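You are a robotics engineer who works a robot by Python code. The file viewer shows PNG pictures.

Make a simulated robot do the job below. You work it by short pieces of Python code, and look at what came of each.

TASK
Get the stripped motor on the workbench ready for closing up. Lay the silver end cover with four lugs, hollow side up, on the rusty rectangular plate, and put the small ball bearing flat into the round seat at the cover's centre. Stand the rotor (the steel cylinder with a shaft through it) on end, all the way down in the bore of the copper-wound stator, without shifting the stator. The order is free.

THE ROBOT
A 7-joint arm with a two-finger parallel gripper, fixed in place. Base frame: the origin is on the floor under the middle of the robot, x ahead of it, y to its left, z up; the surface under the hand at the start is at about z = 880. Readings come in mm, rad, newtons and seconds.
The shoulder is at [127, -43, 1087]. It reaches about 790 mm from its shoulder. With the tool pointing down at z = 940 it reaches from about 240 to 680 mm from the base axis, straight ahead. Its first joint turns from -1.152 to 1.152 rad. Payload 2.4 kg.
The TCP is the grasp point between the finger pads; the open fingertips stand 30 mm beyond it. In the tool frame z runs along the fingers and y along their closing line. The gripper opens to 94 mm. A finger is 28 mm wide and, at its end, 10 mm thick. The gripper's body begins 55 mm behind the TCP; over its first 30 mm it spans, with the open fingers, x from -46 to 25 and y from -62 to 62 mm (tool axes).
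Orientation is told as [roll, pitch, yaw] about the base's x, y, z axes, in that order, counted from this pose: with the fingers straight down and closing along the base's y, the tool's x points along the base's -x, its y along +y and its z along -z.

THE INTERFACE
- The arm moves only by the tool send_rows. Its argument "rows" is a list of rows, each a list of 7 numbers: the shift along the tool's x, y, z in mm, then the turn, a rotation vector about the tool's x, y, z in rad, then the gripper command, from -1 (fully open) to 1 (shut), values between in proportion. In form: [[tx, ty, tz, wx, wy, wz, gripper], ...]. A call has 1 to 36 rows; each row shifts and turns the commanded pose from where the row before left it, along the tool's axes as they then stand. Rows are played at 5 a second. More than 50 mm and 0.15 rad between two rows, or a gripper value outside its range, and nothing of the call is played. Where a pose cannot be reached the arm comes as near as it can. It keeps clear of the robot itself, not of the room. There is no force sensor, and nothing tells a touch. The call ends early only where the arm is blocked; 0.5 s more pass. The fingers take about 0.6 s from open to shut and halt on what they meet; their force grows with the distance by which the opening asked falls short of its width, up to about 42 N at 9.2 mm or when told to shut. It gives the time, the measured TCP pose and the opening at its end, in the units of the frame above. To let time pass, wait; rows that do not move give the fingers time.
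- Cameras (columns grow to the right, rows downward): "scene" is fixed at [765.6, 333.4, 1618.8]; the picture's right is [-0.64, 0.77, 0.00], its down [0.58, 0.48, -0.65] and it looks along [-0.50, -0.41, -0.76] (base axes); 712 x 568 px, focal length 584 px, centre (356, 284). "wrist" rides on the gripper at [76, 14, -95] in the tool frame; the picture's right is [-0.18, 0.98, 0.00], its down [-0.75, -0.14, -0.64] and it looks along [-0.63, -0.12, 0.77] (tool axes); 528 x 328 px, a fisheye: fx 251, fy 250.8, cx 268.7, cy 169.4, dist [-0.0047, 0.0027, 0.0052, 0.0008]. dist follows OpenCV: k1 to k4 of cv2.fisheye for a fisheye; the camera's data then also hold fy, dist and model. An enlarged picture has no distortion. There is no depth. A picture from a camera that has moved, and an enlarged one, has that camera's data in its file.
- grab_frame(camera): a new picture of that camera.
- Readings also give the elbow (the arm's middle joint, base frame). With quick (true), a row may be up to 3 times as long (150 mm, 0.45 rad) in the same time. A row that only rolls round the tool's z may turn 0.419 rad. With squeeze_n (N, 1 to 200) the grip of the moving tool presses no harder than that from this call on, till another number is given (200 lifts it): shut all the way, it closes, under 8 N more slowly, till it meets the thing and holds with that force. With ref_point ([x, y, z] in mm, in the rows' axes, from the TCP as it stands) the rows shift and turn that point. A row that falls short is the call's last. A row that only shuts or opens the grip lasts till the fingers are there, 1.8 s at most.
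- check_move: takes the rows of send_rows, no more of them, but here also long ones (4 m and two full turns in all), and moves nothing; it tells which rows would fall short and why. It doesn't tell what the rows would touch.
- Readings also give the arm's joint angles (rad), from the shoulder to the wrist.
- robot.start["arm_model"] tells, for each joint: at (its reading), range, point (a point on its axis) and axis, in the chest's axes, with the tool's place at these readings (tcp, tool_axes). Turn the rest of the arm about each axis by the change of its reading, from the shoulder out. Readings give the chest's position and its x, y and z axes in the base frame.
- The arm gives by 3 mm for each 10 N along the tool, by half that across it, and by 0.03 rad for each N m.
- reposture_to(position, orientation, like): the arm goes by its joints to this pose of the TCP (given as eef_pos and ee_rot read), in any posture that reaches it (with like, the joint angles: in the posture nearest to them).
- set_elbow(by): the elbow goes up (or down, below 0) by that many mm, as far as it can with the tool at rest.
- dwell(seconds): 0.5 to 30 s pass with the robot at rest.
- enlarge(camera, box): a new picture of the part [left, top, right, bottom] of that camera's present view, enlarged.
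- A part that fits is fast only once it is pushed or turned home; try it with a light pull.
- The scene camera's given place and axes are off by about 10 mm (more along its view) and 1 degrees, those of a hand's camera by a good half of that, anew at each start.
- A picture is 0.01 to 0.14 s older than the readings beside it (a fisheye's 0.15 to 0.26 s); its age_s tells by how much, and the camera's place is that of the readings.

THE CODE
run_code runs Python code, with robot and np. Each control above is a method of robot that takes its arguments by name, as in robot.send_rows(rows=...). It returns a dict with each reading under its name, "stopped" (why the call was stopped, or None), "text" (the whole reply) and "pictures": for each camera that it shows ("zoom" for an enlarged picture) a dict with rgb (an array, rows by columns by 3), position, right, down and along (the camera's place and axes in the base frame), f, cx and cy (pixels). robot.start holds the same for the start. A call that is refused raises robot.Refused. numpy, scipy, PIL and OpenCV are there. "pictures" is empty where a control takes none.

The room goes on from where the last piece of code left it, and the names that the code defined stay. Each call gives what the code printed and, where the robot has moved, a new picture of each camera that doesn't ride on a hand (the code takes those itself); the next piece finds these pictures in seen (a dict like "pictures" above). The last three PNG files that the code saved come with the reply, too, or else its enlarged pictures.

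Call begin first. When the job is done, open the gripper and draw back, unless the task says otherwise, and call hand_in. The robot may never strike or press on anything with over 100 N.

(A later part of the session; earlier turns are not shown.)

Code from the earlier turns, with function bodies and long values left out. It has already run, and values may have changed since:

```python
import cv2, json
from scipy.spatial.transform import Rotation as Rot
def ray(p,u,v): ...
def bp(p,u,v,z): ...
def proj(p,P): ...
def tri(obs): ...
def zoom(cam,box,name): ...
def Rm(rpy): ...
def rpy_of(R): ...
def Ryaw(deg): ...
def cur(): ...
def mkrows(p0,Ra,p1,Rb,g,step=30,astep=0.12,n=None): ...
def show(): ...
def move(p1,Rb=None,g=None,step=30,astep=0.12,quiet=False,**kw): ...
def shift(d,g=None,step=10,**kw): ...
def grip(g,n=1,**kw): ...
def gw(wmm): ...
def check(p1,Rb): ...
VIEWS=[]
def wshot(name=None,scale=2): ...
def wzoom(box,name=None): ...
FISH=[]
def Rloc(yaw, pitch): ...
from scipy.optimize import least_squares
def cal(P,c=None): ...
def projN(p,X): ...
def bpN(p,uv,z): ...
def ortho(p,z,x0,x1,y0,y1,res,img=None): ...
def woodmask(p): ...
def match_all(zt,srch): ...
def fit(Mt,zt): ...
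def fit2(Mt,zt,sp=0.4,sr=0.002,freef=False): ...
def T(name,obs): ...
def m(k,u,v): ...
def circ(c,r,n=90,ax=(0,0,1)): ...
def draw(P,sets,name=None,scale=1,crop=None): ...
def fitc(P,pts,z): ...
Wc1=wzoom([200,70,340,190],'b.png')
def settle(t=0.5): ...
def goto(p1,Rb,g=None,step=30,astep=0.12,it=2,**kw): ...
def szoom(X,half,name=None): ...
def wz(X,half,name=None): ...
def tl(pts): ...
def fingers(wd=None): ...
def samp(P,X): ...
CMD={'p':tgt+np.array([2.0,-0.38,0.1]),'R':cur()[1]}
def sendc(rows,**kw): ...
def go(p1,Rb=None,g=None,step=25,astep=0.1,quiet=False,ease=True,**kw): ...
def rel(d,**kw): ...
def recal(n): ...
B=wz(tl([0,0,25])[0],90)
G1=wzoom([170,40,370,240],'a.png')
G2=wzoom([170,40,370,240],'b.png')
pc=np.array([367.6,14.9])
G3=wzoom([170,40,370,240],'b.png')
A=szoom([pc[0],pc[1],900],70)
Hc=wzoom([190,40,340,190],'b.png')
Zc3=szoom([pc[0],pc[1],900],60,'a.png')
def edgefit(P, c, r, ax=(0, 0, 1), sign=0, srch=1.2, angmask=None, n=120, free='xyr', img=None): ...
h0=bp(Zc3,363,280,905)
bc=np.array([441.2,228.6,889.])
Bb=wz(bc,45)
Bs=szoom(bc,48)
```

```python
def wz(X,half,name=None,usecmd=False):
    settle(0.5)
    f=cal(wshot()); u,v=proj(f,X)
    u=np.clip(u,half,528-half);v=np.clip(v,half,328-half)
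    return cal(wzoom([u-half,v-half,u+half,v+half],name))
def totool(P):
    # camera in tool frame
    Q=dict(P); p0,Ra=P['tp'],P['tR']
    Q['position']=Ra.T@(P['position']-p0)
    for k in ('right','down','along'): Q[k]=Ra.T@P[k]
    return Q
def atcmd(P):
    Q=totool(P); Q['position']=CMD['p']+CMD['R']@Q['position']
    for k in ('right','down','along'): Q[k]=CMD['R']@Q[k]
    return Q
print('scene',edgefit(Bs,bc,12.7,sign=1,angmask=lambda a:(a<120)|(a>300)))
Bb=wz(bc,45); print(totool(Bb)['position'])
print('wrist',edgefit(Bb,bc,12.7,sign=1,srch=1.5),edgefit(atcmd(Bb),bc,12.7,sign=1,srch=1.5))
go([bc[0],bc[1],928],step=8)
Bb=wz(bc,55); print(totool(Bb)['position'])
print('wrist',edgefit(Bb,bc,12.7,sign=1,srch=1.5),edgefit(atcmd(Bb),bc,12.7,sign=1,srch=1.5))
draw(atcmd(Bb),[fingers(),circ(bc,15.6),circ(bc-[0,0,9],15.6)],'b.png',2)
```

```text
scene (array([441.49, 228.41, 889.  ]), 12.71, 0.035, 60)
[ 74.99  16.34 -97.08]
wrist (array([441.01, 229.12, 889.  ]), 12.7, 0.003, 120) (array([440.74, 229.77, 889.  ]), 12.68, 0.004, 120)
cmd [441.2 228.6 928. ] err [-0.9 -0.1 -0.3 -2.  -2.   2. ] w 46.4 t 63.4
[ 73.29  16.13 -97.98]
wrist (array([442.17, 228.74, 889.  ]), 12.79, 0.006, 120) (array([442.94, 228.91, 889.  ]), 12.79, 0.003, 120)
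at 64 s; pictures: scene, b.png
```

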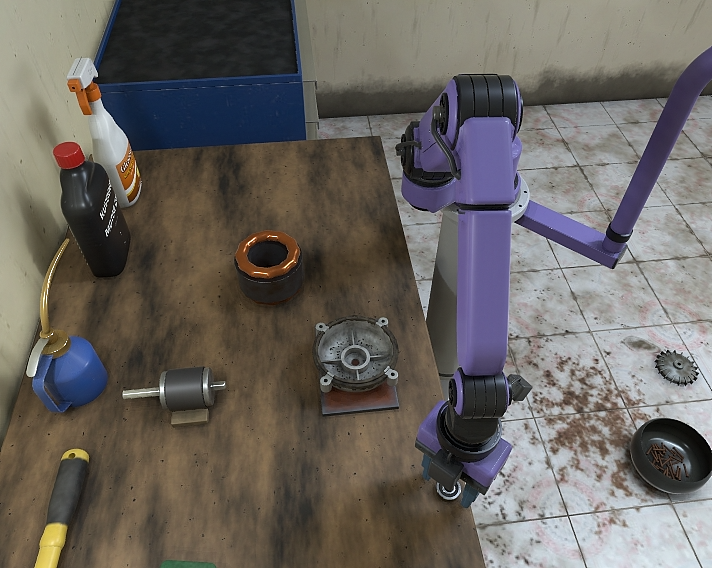

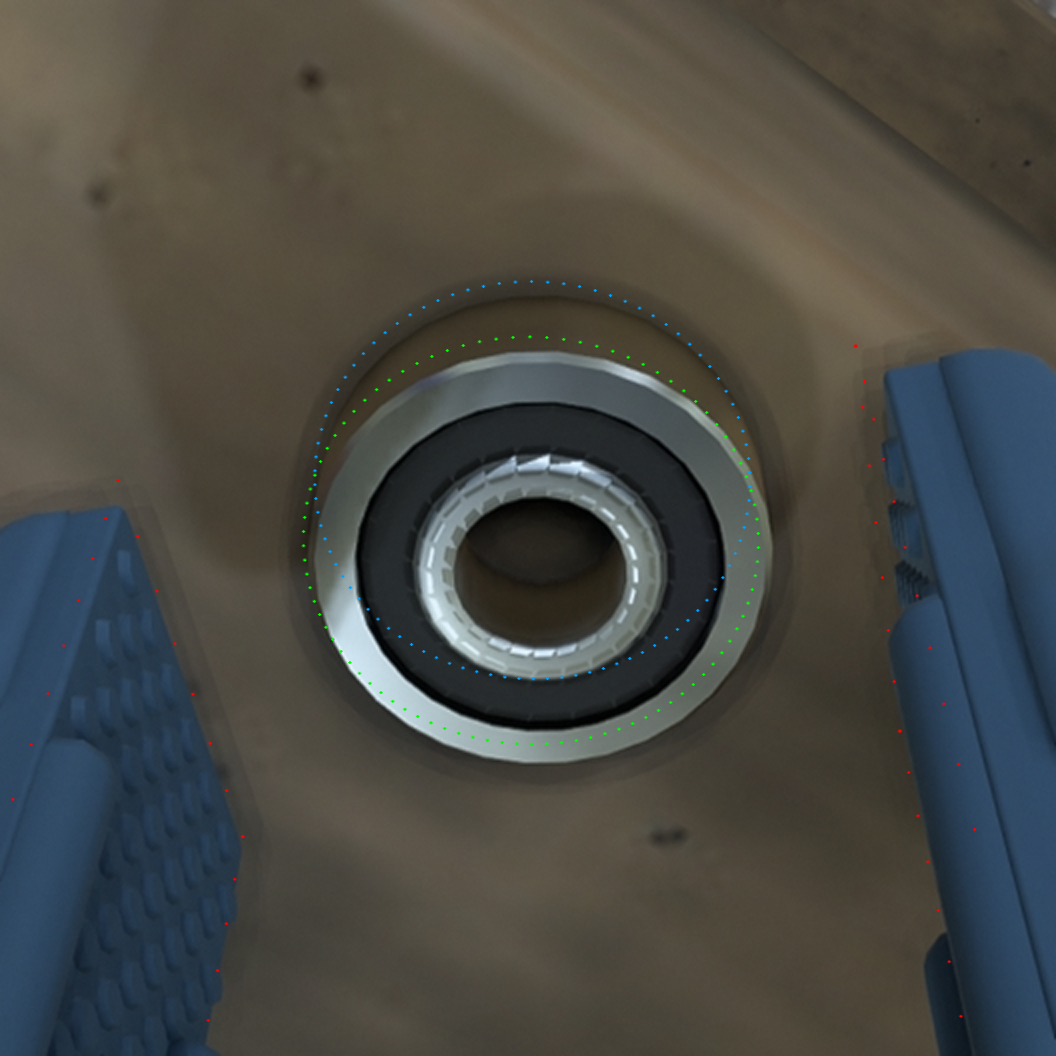

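```python
LL=[totool(cal(v)) for v in VIEWS+FISH+[Wc1,G1,G2,G3,Hc]]+[totool(v) for v in (B,Bb)]
PP=np.array([l['position'] for l in LL]); print(PP.mean(0),PP.std(0))
RR=Rot.from_matrix([np.stack([l['right'],l['down'],l['along']],1) for l in LL]); HR=RR.mean(); print((RR*HR.inv()).as_rotvec().std(0)*1000, HR.as_matrix().T.round(4).tolist())
HP=PP.mean(0); HR=HR.as_matrix()
def totool(P):
    Q=dict(P); Q['position']=HP.copy(); Q['right'],Q['down'],Q['along']=HR.T; return Q
def tl(pts): return CMD['p']+np.atleast_2d(pts)@CMD['R'].T
print('wrist',edgefit(atcmd(Bb),bc,12.7,sign=1,srch=1.5))
go([441.5,228.5,914.2],step=4)
Bb=wz(bc,60)
print('wrist',edgefit(Bb,bc,12.7,sign=1,srch=1.5),edgefit(atcmd(Bb),bc,12.7,sign=1,srch=1.5))
draw(atcmd(Bb),[fingers(),circ(bc,15.6),circ(bc-[0,0,9],15.6)],'b.png',2)
Bs=szoom(bc,48); draw(Bs,[fingers(),circ(bc,15.8)],'a.png',1)
```

```text
[ 73.52  16.21 -97.64] [0.81 0.99 0.97]
[2.3  1.87 2.42] [[-0.1879, 0.9822, 0.0042], [-0.7571, -0.1421, -0.6376], [-0.6257, -0.123, 0.7703]]
wrist (array([442.3 , 228.92, 889.  ]), 12.75, 0.003, 120)
cmd [441.5 228.5 914.2] err [-0.3  1.1 -0.1 -2.  -2.   4. ] w 46.4 t 65.4
wrist (array([441.24, 228.83, 889.  ]), 12.64, 0.007, 120) (array([442.19, 228.37, 889.  ]), 12.74, 0.004, 120)
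at 66 s; pictures: scene, b.png, a.png
```

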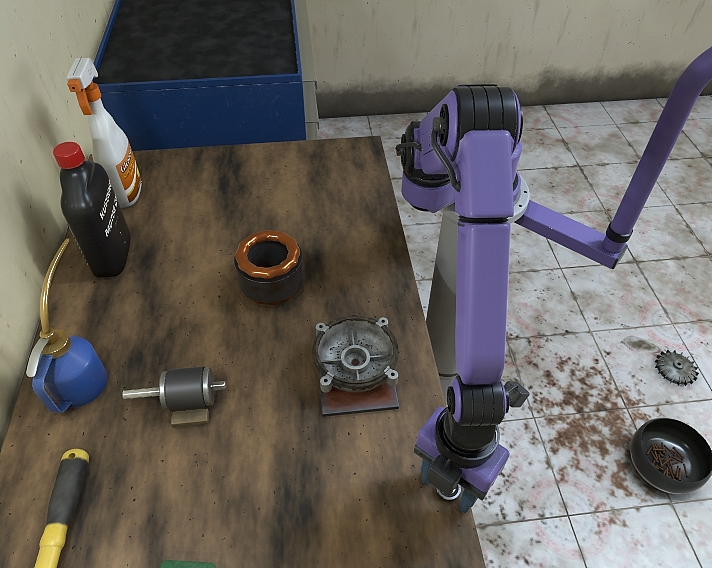

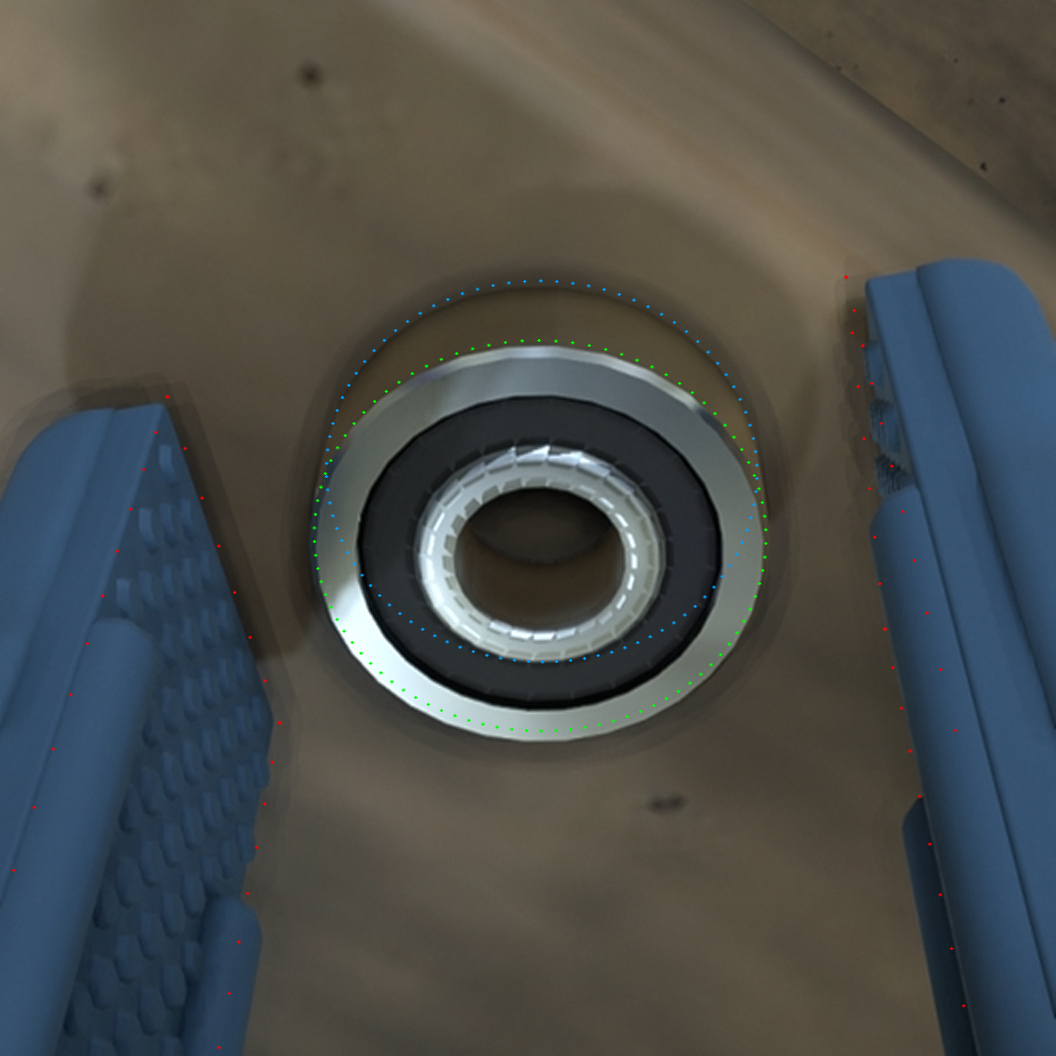

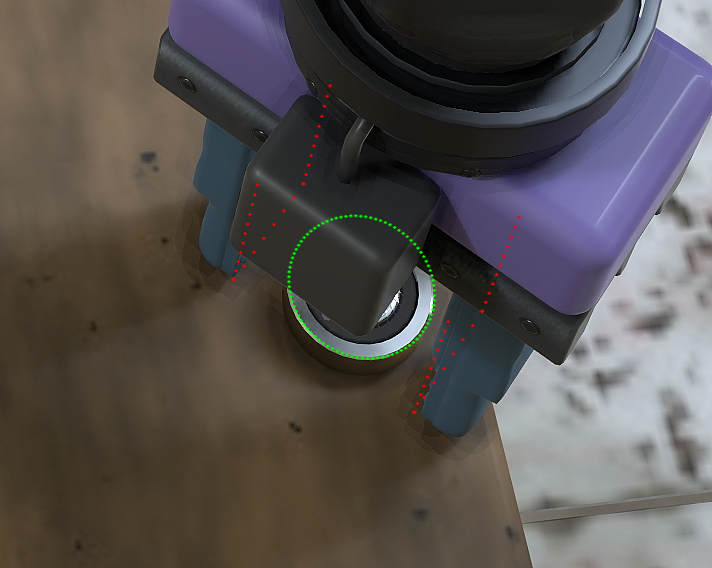

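```python
grip(1,squeeze_n=20); settle(0.5); show()
K1=wz(tl([0,0,25])[0],60,'a.png')
k1=edgefit(atcmd(K1),bc,12.7,sign=1,srch=1.5); print(k1)
bt=CMD['R'].T@(k1[0]-CMD['p']); print('bearing top in tool',bt)
rel([0,0,20],step=5)
K2=wz(tl([0,0,25])[0],60,'b.png')
k2=edgefit(atcmd(K2),tl(bt)[0],12.7,sign=1,srch=1.5); print(k2,CMD['R'].T@(k2[0]-CMD['p']))
```

```text
t 67.5 pos [441.1, 229.5, 914.0] rot [-0.002, -0.002, 0.004] w 30.9 q [0.239, -0.937, 0.773, 1.719, -0.003, 0.649, 0.696]
t 68.0 pos [441.1, 229.5, 914.0] rot [-0.002, -0.002, 0.004] w 30.6 q [0.239, -0.937, 0.773, 1.719, -0.003, 0.649, 0.696]
(array([442.22, 228.82, 889.  ]), 12.75, 0.005, 120)
bearing top in tool [-0.72  0.32 25.2 ]
cmd [441.5 228.5 934.2] err [ 0.7  0.8 -0.6 -2.  -2.   4. ] w 30.6 t 70.0
(array([442.27, 228.84, 909.  ]), 12.77, 0.002, 120) [-0.77  0.34 25.2 ]
at 70 s; pictures: scene, a.png, b.png
```

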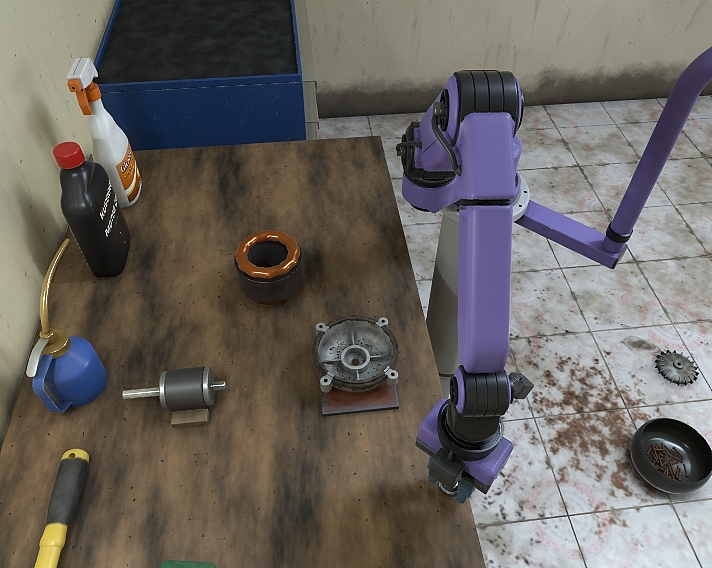

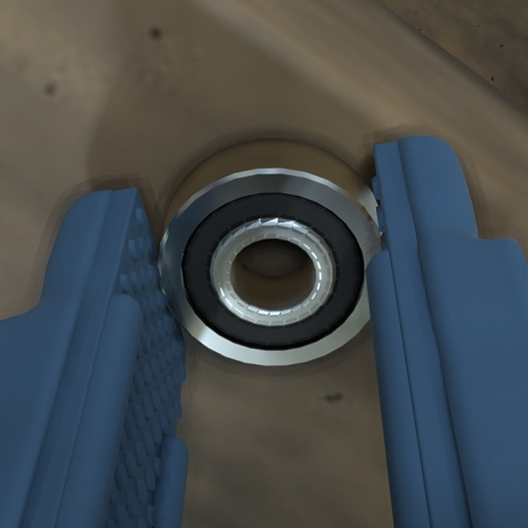

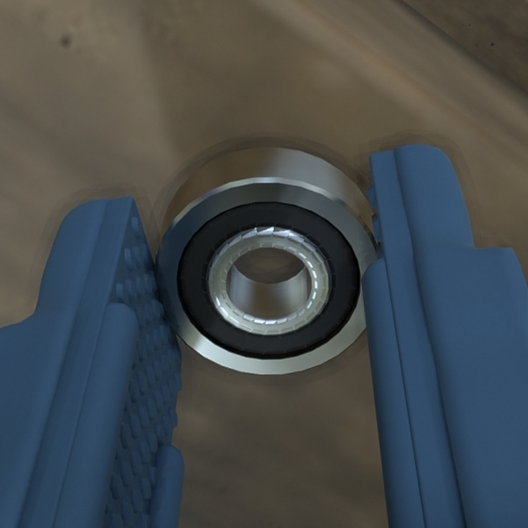

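```python
rel([0,0,45],step=15)
hub=np.array([367.1,15.9,905.])
off=CMD['R']@bt
go([hub[0]-off[0],hub[1]-off[1],979],step=20)
def hubmeas(name=None):
    K=wz((hub+tl(bt)[0])/2,70); P=atcmd(K)
    am=lambda a:(a>115)&(a<235)
    o=edgefit(P,hub,21.45,sign=-1,srch=2,angmask=am); i=edgefit(P,hub,16.8,sign=1,srch=2,angmask=am)
    b=edgefit(P,tl(bt)[0],12.75,sign=1,srch=1.5)
    print('outer',o,'\ninner',i,'\nbearing',b)
    draw(P,[circ(hub,21.45),circ(hub,16.8),circ(tl(bt)[0]*[1,1,0]+[0,0,905],15.6)],name,2)
    return P
P1=hubmeas('a.png')
go([hub[0]-off[0],hub[1]-off[1],955],step=8)
P2=hubmeas('b.png')
```

```text
cmd [441.5 228.5 979.2] err [ 1.6  0.4  0.5 -2.  -2.   2. ] w 30.6 t 71.8
cmd [366.38  15.58 979.  ] err [ 0.12  0.42  0.6   0.   -2.    4.  ] w 30.6 t 74.8
outer (array([367.75,  15.79, 905.  ]), 21.69, 0.012, 40) 
inner (array([367.69,  15.8 , 905.  ]), 16.88, 0.003, 40) 
bearing (array([367.17,  15.93, 953.8 ]), 12.76, 0.055, 120)
cmd [366.38  15.58 955.  ] err [ 0.12  1.22 -1.   -2.   -2.    2.  ] w 30.6 t 76.8
outer (array([368.56,  15.98, 905.  ]), 21.66, 0.005, 39) 
inner (array([368.59,  16.  , 905.  ]), 16.95, 0.004, 38) 
bearing (array([367.14,  15.91, 929.8 ]), 12.75, 0.031, 120)
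at 77 s; pictures: scene, a.png, b.png
```

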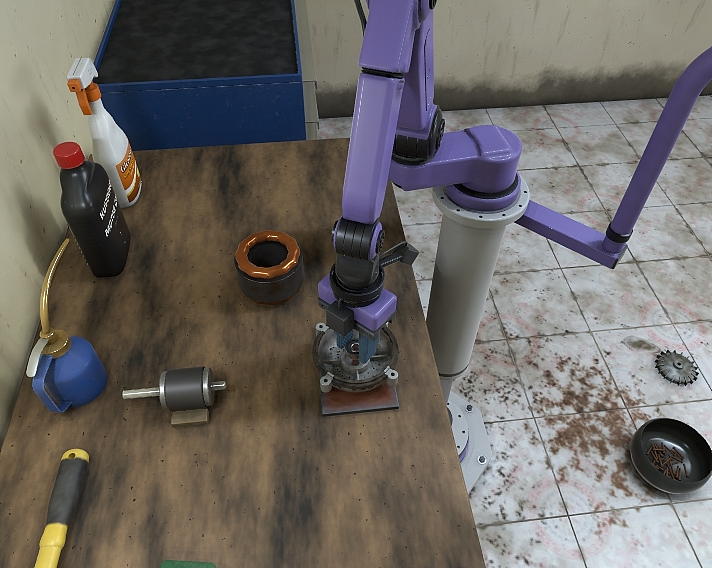

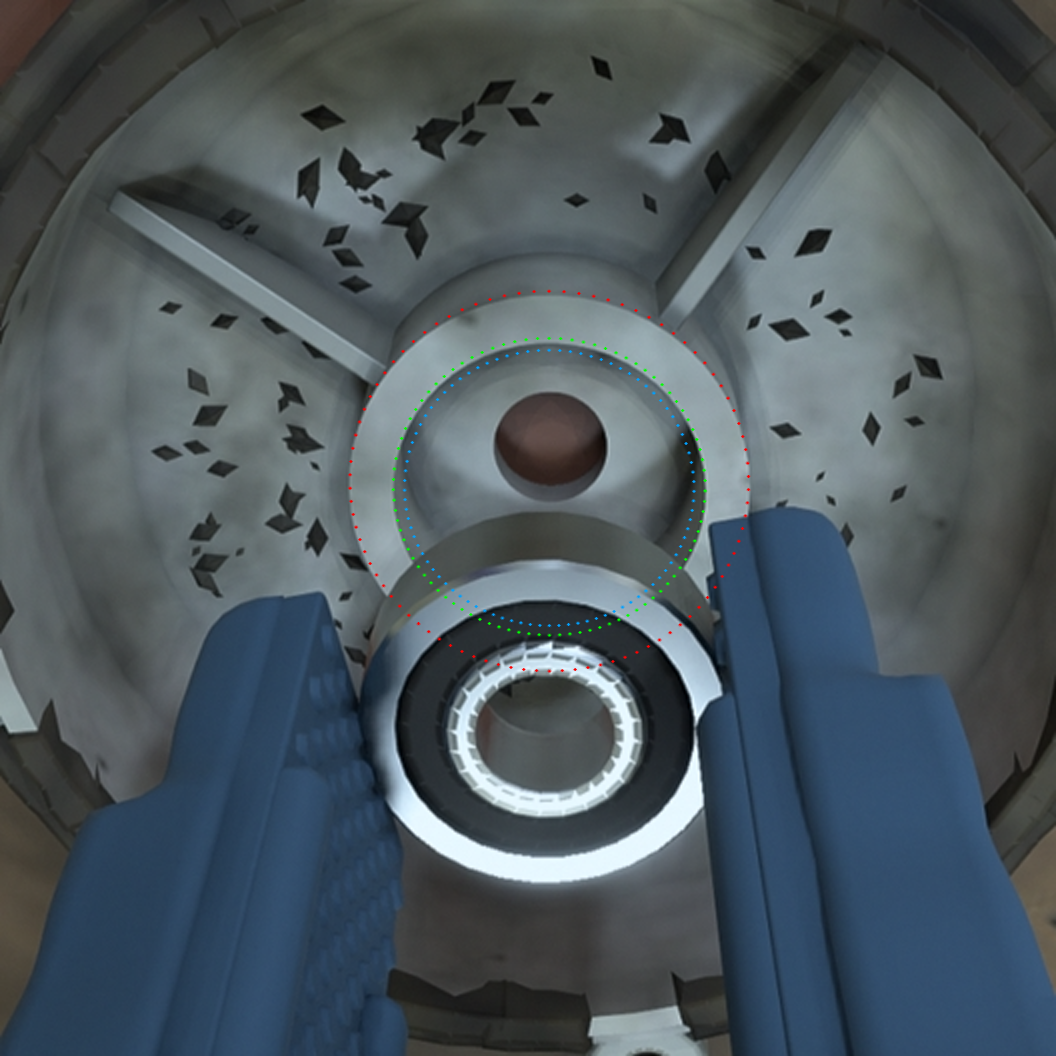

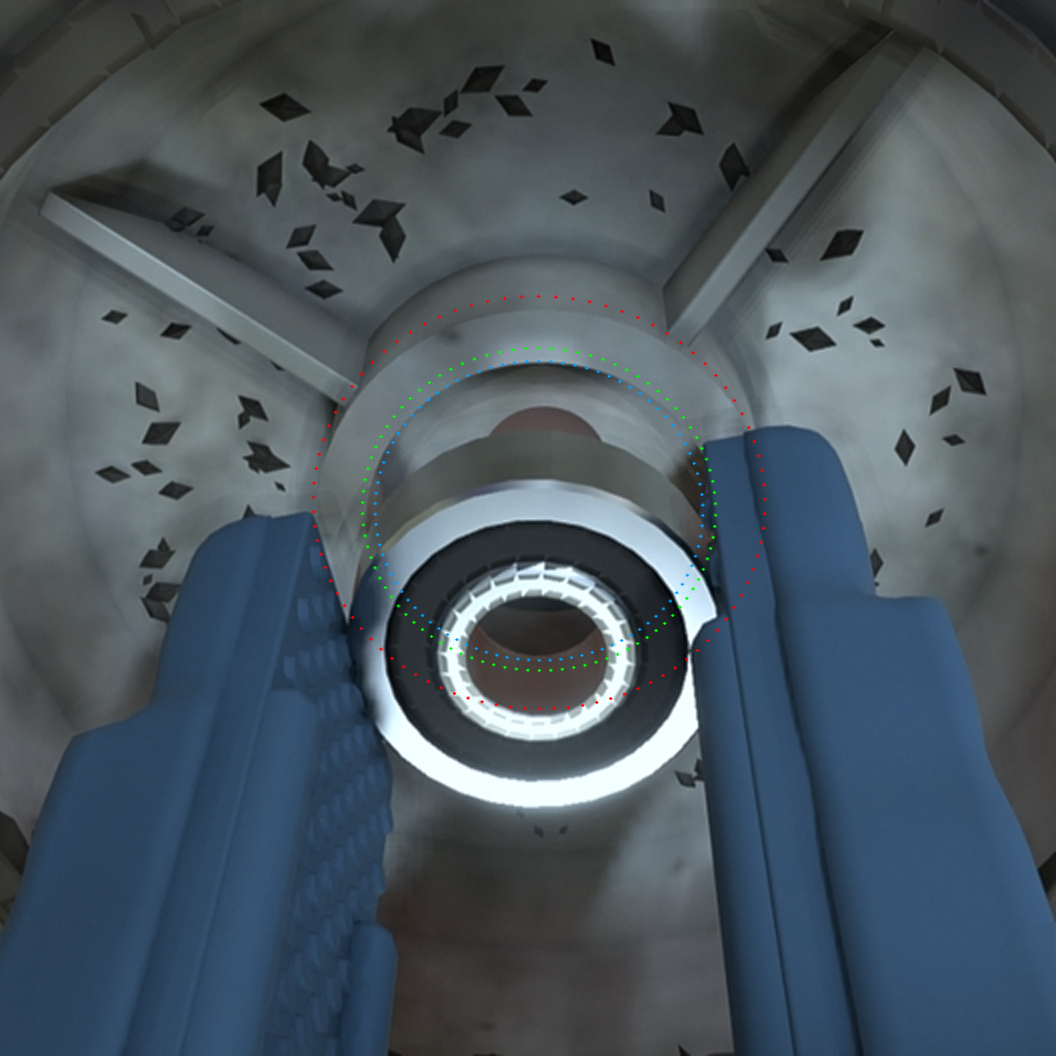

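```python
hub=np.array([368.15,16.0,905.7])
go([hub[0]-off[0],hub[1]-off[1],942],step=4)
P3=hubmeas('b.png')
A=szoom(hub,48); draw(A,[circ([367.5,16.2,905.7],16.75),circ([367.5,16.2,916.8],15.6),circ([367.5,16.2,907.8],15.6)],'a.png')
```

```text
cmd [367.43  15.68 942.  ] err [-0.13  0.92  0.   -2.   -2.    2.  ] w 30.6 t 78.8
outer (array([368.13,  15.66, 905.7 ]), 21.82, 0.022, 38) 
inner (array([367.81,  15.67, 905.7 ]), 16.8, 0.001, 39) 
bearing (array([368.14,  16.01, 916.8 ]), 12.73, 0.056, 120)
at 79 s; pictures: scene, b.png, a.png
```

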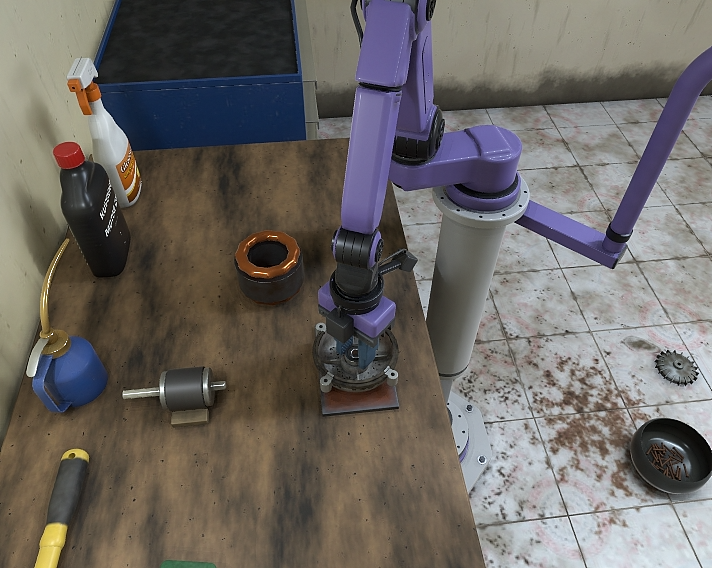

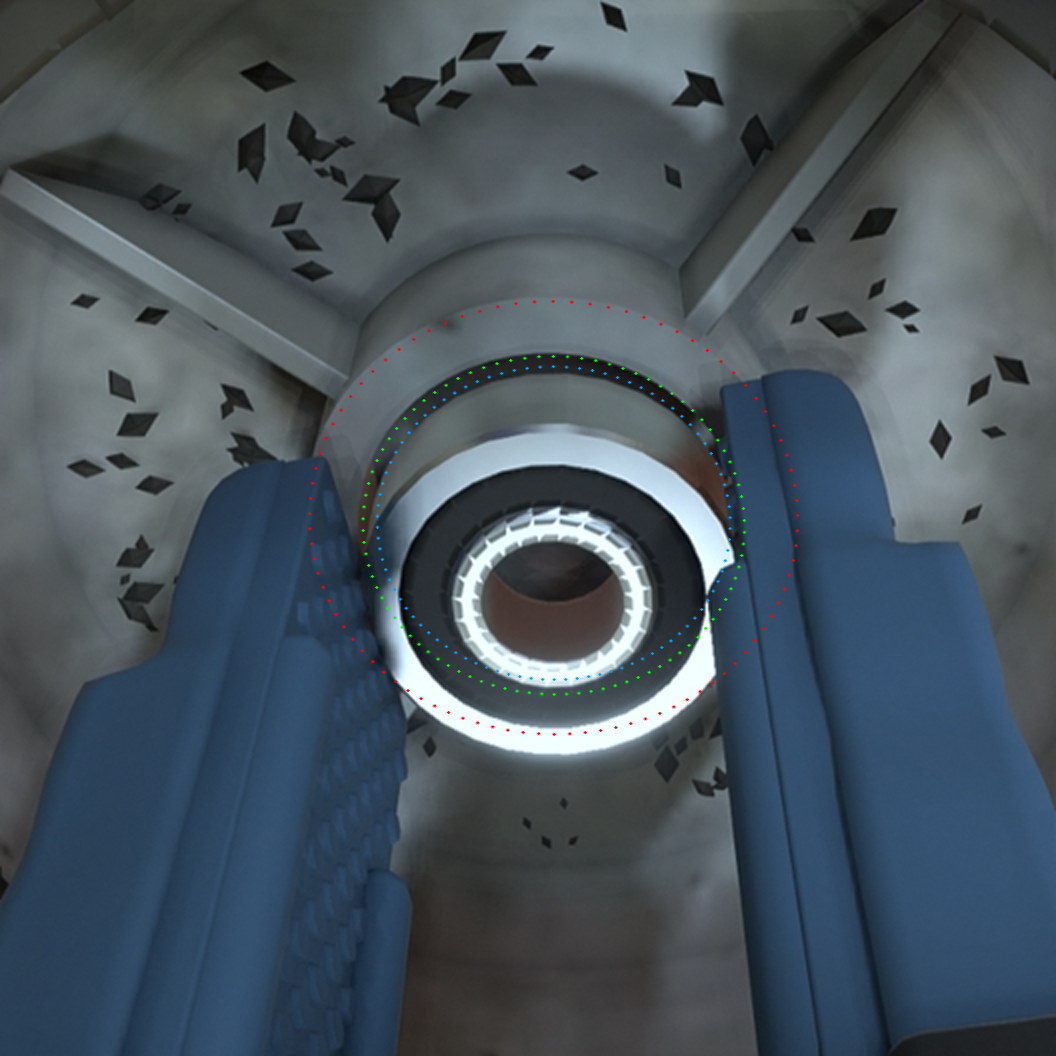

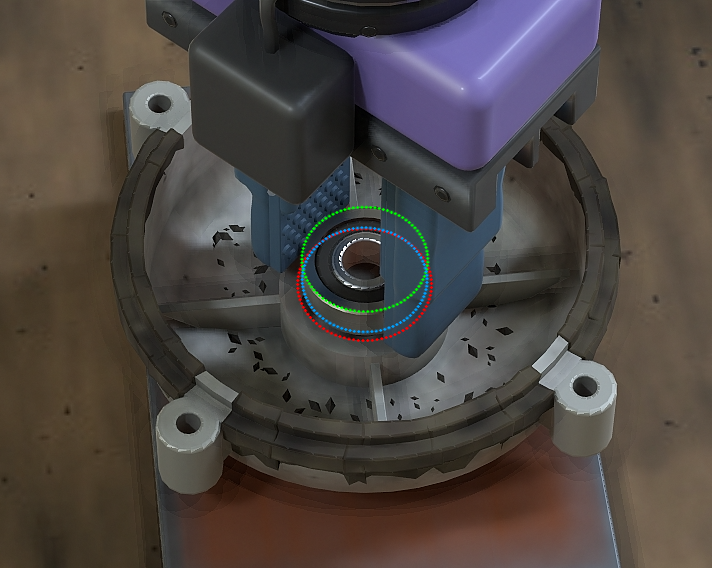

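```python
rel([-0.3,-0.3,-2],step=1)
rel([0,0,-3.8],step=1)
P4=hubmeas('b.png')
```

```text
cmd [367.13  15.38 940.  ] err [ 0.27  0.52  1.8  -2.   -1.    4.  ] w 30.8 t 80.5
cmd [367.13  15.38 936.2 ] err [ 0.97  1.72  1.9  -0.99 -4.    6.  ] w 30.8 t 82.0
outer (array([366.83,  15.85, 905.7 ]), 21.52, 0.01, 40) 
inner (array([366.71,  15.88, 905.7 ]), 16.73, 0.003, 36) 
bearing (array([366.76,  15.72, 911.  ]), 12.83, 0.197, 77)
at 82 s; pictures: scene, b.png
```

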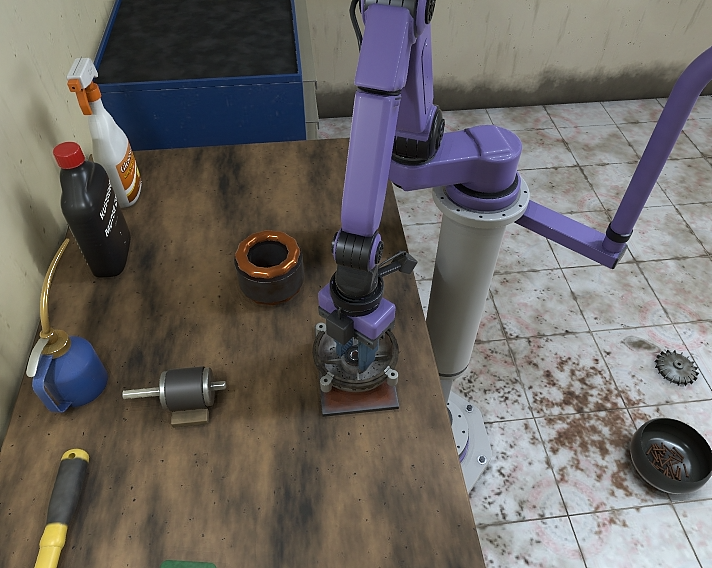

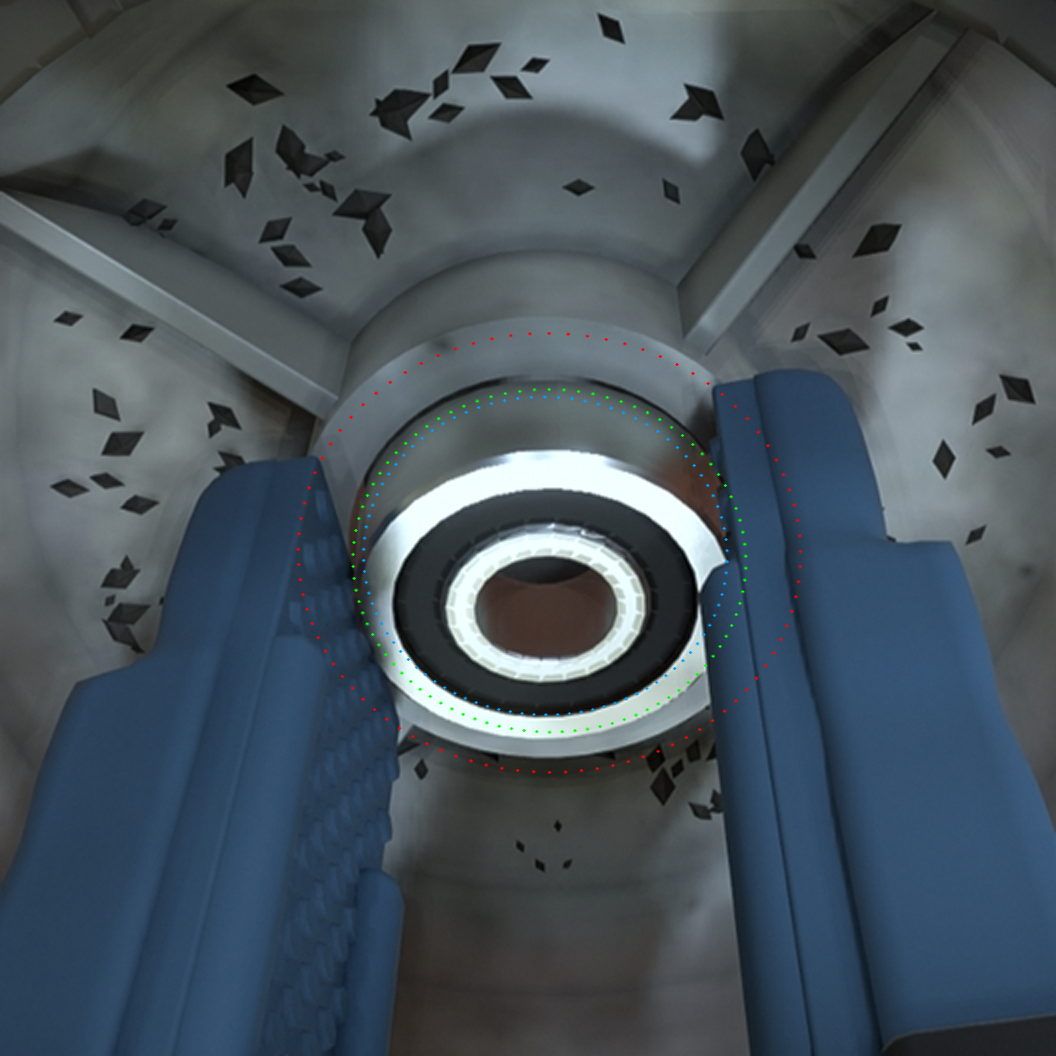

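```python
def edges(P,c,ax,r,sign,srch,n=120,angmask=None):
    g=cv2.GaussianBlur(cv2.cvtColor(P['rgb'],cv2.COLOR_RGB2GRAY).astype(np.float32),(0,0),0.8)
    ax=np.array(ax,float);ax/=np.linalg.norm(ax); e1=np.array([1.,0,0])-ax*ax[0]; e1/=np.linalg.norm(e1); e2=np.cross(ax,e1)
    ds=np.linspace(-srch,srch,61); t=np.linspace(0,2*np.pi,n,endpoint=False)
    U=np.cos(t)[:,None]*e1+np.sin(t)[:,None]*e2
    X=c+(r+ds)[None,:,None]*U[:,None,:]
    uv=projN(P,X).astype(np.float32); v=cv2.remap(g,uv[...,0],uv[...,1],cv2.INTER_CUBIC)
    d=np.gradient(v,axis=1); d=np.abs(d) if sign==0 else d*sign
    k=d.argmax(1); ok=(k>0)&(k<60)
    if angmask is not None: ok&=angmask(np.degrees(t))
    return uv[np.arange(n),k][ok].astype(float)
def cres(P,uv,c,ax,r):
    d=((uv[:,0:1]-P['cx'])/P['f'])*P['right']+((uv[:,1:2]-P['cy'])/P['f'])*P['down']+P['along']
    X=P['position']+d*(((c-P['position'])@ax)/(d@ax))[:,None]
    return np.linalg.norm(X-c,axis=1)-r
def nrm(a): v=np.array([a[0],a[1],1.]); return v/np.linalg.norm(v)
def fit3(P,c,tilt,specs,free_tilt=True,srch=(1.5,0.8,0.5)):
    x_=np.r_[c,tilt]
    for sr in srch:
        E=[edges(P,x_[:3],nrm(x_[3:]),r,sg,sr,angmask=am) for r,sg,am in specs]
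        f=lambda a:np.concatenate([cres(P,e,a[:3],nrm(a[3:]),sp[0]) for e,sp in zip(E,specs)]+[(a[3:]-tilt)*(0.01 if free_tilt else 1000)])
        s=least_squares(f,x_,loss='cauchy',f_scale=0.08); x_=s.x
    return x_[:3],np.degrees(np.arctan(x_[3:])),round(float(np.median(abs(s.fun))),3)
for nm,P in (('P1',P1),('P2',P2),('P3',P3),('P4',P4)):
    am=(lambda a:(a>100)&(a<245)) 
    print(nm,'hub',fit3(P,hub-([1.3,0,0] if nm=='P4' else np.zeros(3)),np.zeros(2),[(21.45,-1,am),(16.78,1,am)],False))
print('P3 bearing',fit3(P3,np.array([368.14,16,916.8]),np.zeros(2),[(12.72,1,None)]))
b4=fit3(P4,np.array([368.,15.7,911.5]),np.array([0.2,0]),[(12.72,1,None)]); print('P4 bearing',b4)
ax=nrm(np.tan(np.radians(b4[1])))
draw(P4,[circ(b4[0],12.72,ax=ax),circ(b4[0]-9*ax,15.6,ax=ax)],'b.png',2)
A=szoom(hub,48,'a.png')
```

```text
P1 hub (array([367.01,  15.95, 906.63]), array([-0.,  0.]), 0.044)
P2 hub (array([367.79,  16.18, 906.62]), array([0., 0.]), 0.036)
P3 hub (array([367.46,  15.76, 906.46]), array([-0., -0.]), 0.057)
P4 hub (array([366.88,  15.83, 905.38]), array([-0., -0.]), 0.042)
P3 bearing (array([367.91,  16.05, 917.18]), array([ 0.34, -0.39]), 0.036)
P4 bearing (array([368.43,  15.7 , 911.2 ]), array([10.62, -0.  ]), 0.043)
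at 82 s; pictures: b.png, a.png
```

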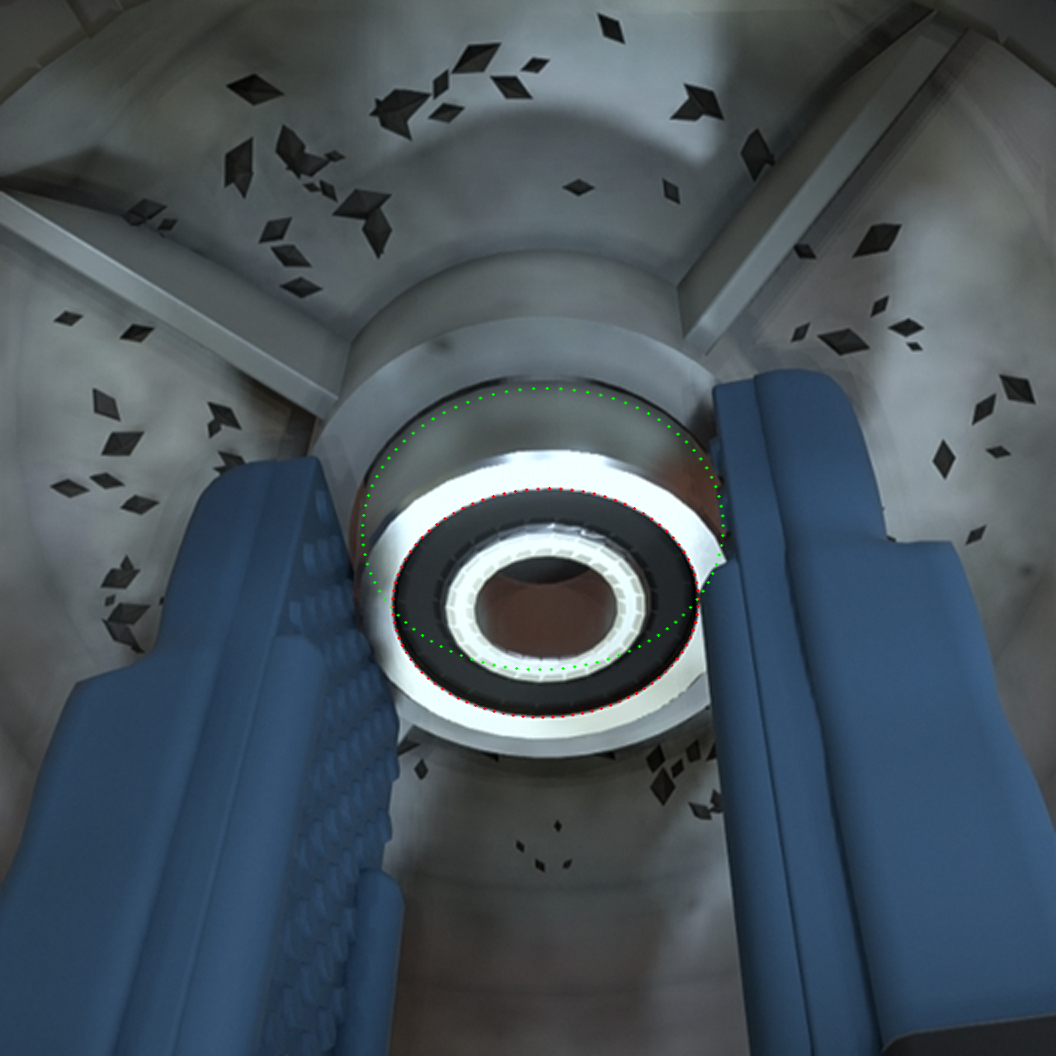

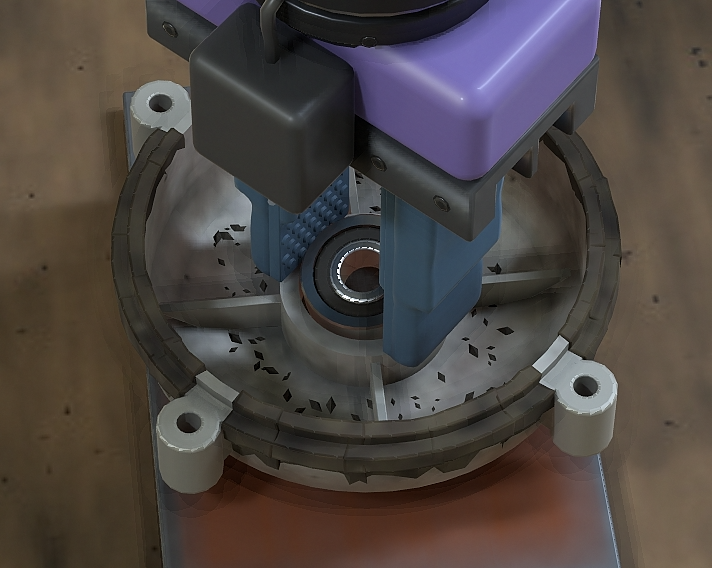

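```python
def turn_about(pt,rv,d=(0,0,0),**kw):
    Rr=Rot.from_rotvec(rv).as_matrix()
    return go(pt+Rr@(CMD['p']-pt)+np.array(d,float),Rr@CMD['R'],**kw)
def bmeas(c0,t0,name):
    K=wz(hub,70); P=atcmd(K)
    am=(lambda a:(a>110)&(a<245))
    h=fit3(P,np.array([367.3,15.8,906.]),np.zeros(2),[(21.45,-1,am),(16.78,1,am)],False,srch=(2,1,0.5))
    b=fit3(P,c0,t0,[(12.72,1,None)]); print('hub',h,'\nbearing',b,'\nrel',b[0]-h[0])
    ax=nrm(np.tan(np.radians(b[1])))
    draw(P,[circ(b[0],12.72,ax=ax),circ(h[0],16.78,40)],name,2)
    return h,b,P
piv=np.array([367.9,15.7,908.5])
turn_about(piv,[0,-np.radians(5),0],d=[0.2,0,1.5],astep=0.02)
h5,b5,P5=bmeas(np.array([368.4,15.7,912.7]),np.array([0.1,0]),'b.png')
```

```text
cmd [364.92  15.38 937.53] err [1.48 1.32 1.07 0.99 1.27 4.09] w 30.6 t 84.0
hub (array([367.04,  15.82, 906.61]), array([-0., -0.]), 0.036) 
bearing (array([368.4 ,  15.72, 912.9 ]), array([ 7.04, -0.07]), 0.04) 
rel [ 1.36 -0.1   6.29]
at 84 s; pictures: scene, b.png
```

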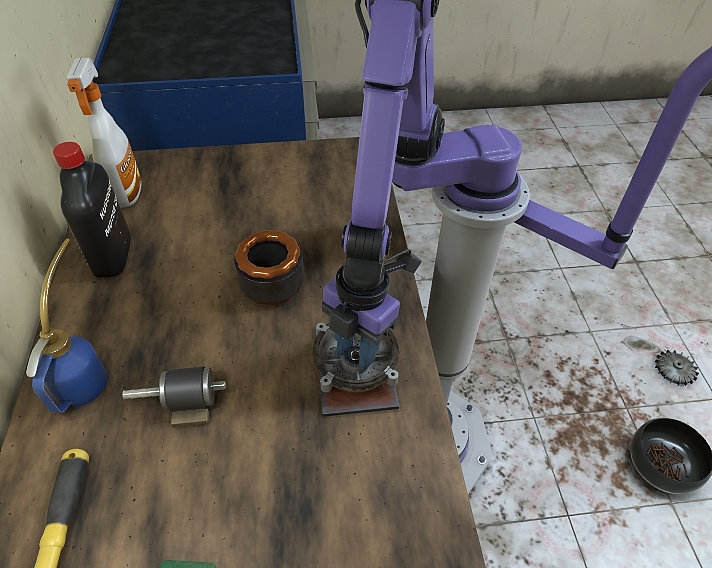

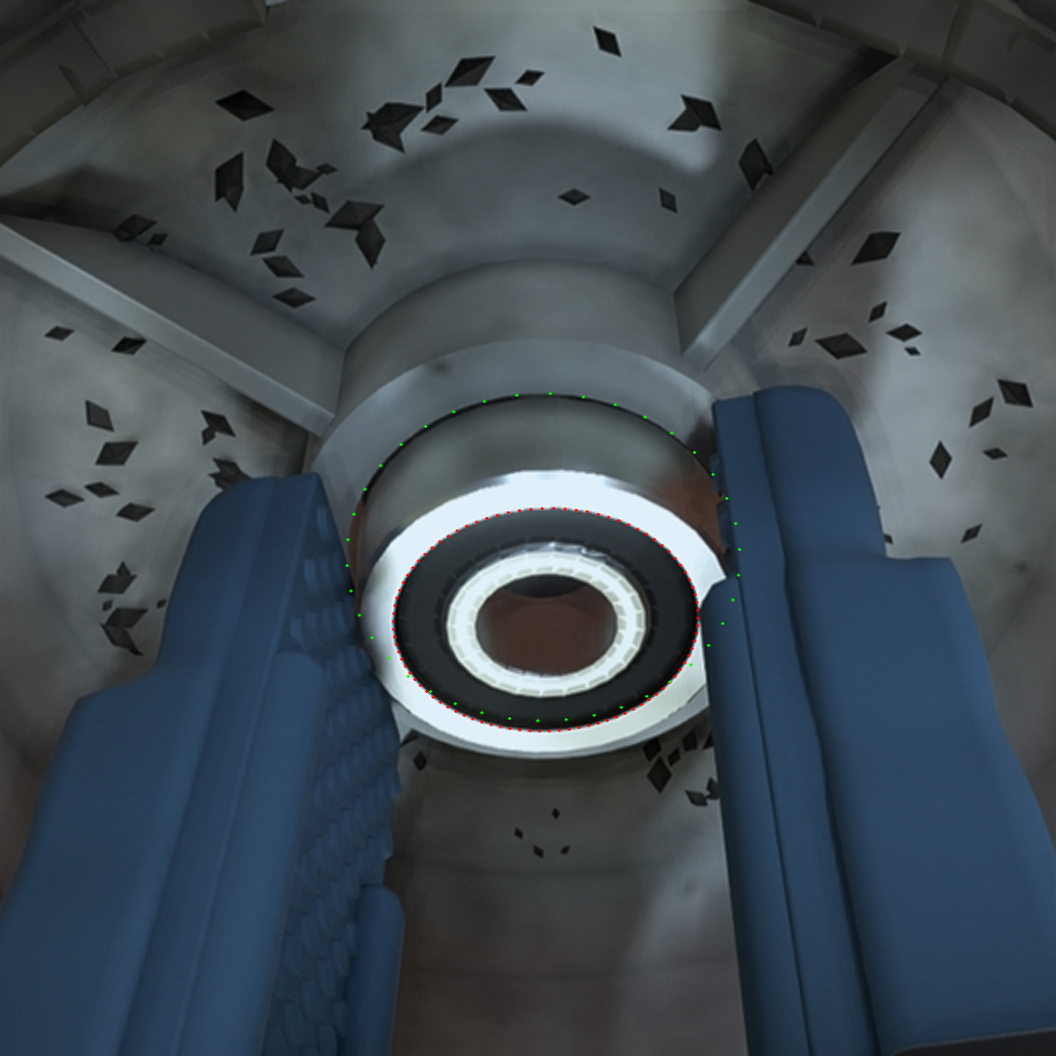

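```python
piv=np.array([368.1,15.7,910.3])
turn_about(piv,[0,-np.radians(5.5),0],d=[-0.3,0,1.1],astep=0.02)
h6,b6,P6=bmeas(np.array([367.9,15.7,914.]),np.array([0.03,0]),'b.png')
```

```text
cmd [362.02  15.38 938.2 ] err [ 1.58  0.62  0.3  -0.    2.26  4.  ] w 30.6 t 86.1
hub (array([366.83,  16.24, 906.23]), array([-0., -0.]), 0.046) 
bearing (array([367.78,  15.73, 914.02]), array([ 1.76, -0.23]), 0.036) 
rel [ 0.95 -0.51  7.79]
at 87 s; pictures: scene, b.png
```

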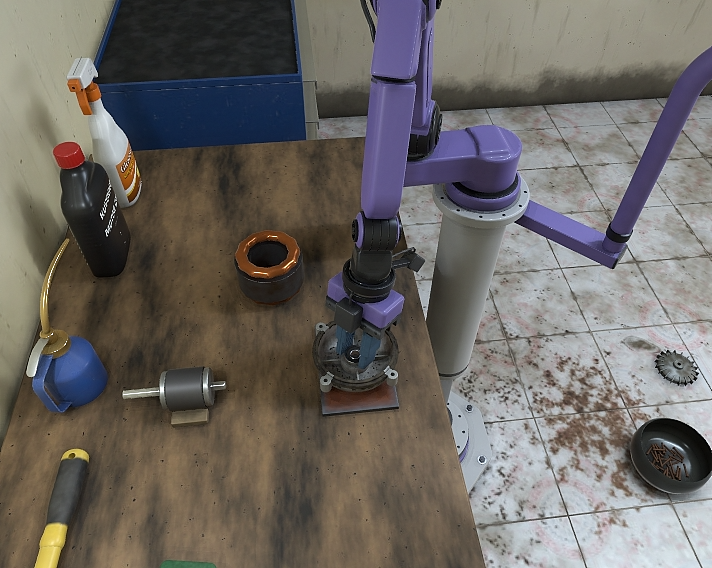

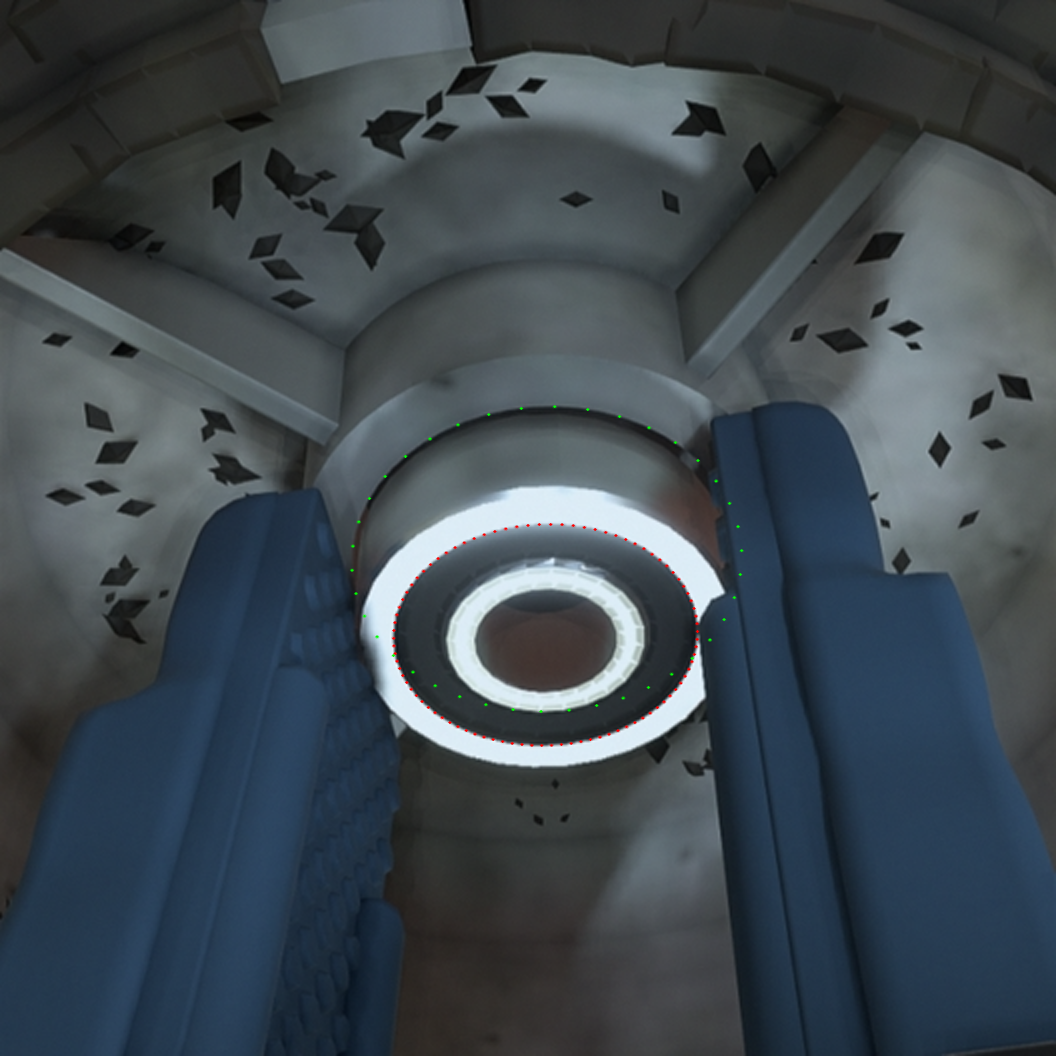

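```python
rel([-0.3,0.4,-0.9],step=0.5)
h7,b7,P7=bmeas(np.array([367.5,16.1,913.1]),np.array([0.03,0]),'b.png')
```

```text
cmd [361.72  15.78 937.3 ] err [ 1.48  0.62  1.1  -1.97  2.26  3.64] w 30.6 t 87.7
hub (array([367.69,  16.04, 904.18]), array([-0.,  0.]), 0.049) 
bearing (array([367.47,  16.17, 913.21]), array([ 1.74, -0.33]), 0.045) 
rel [-0.23  0.13  9.03]
at 88 s; pictures: scene, b.png
```

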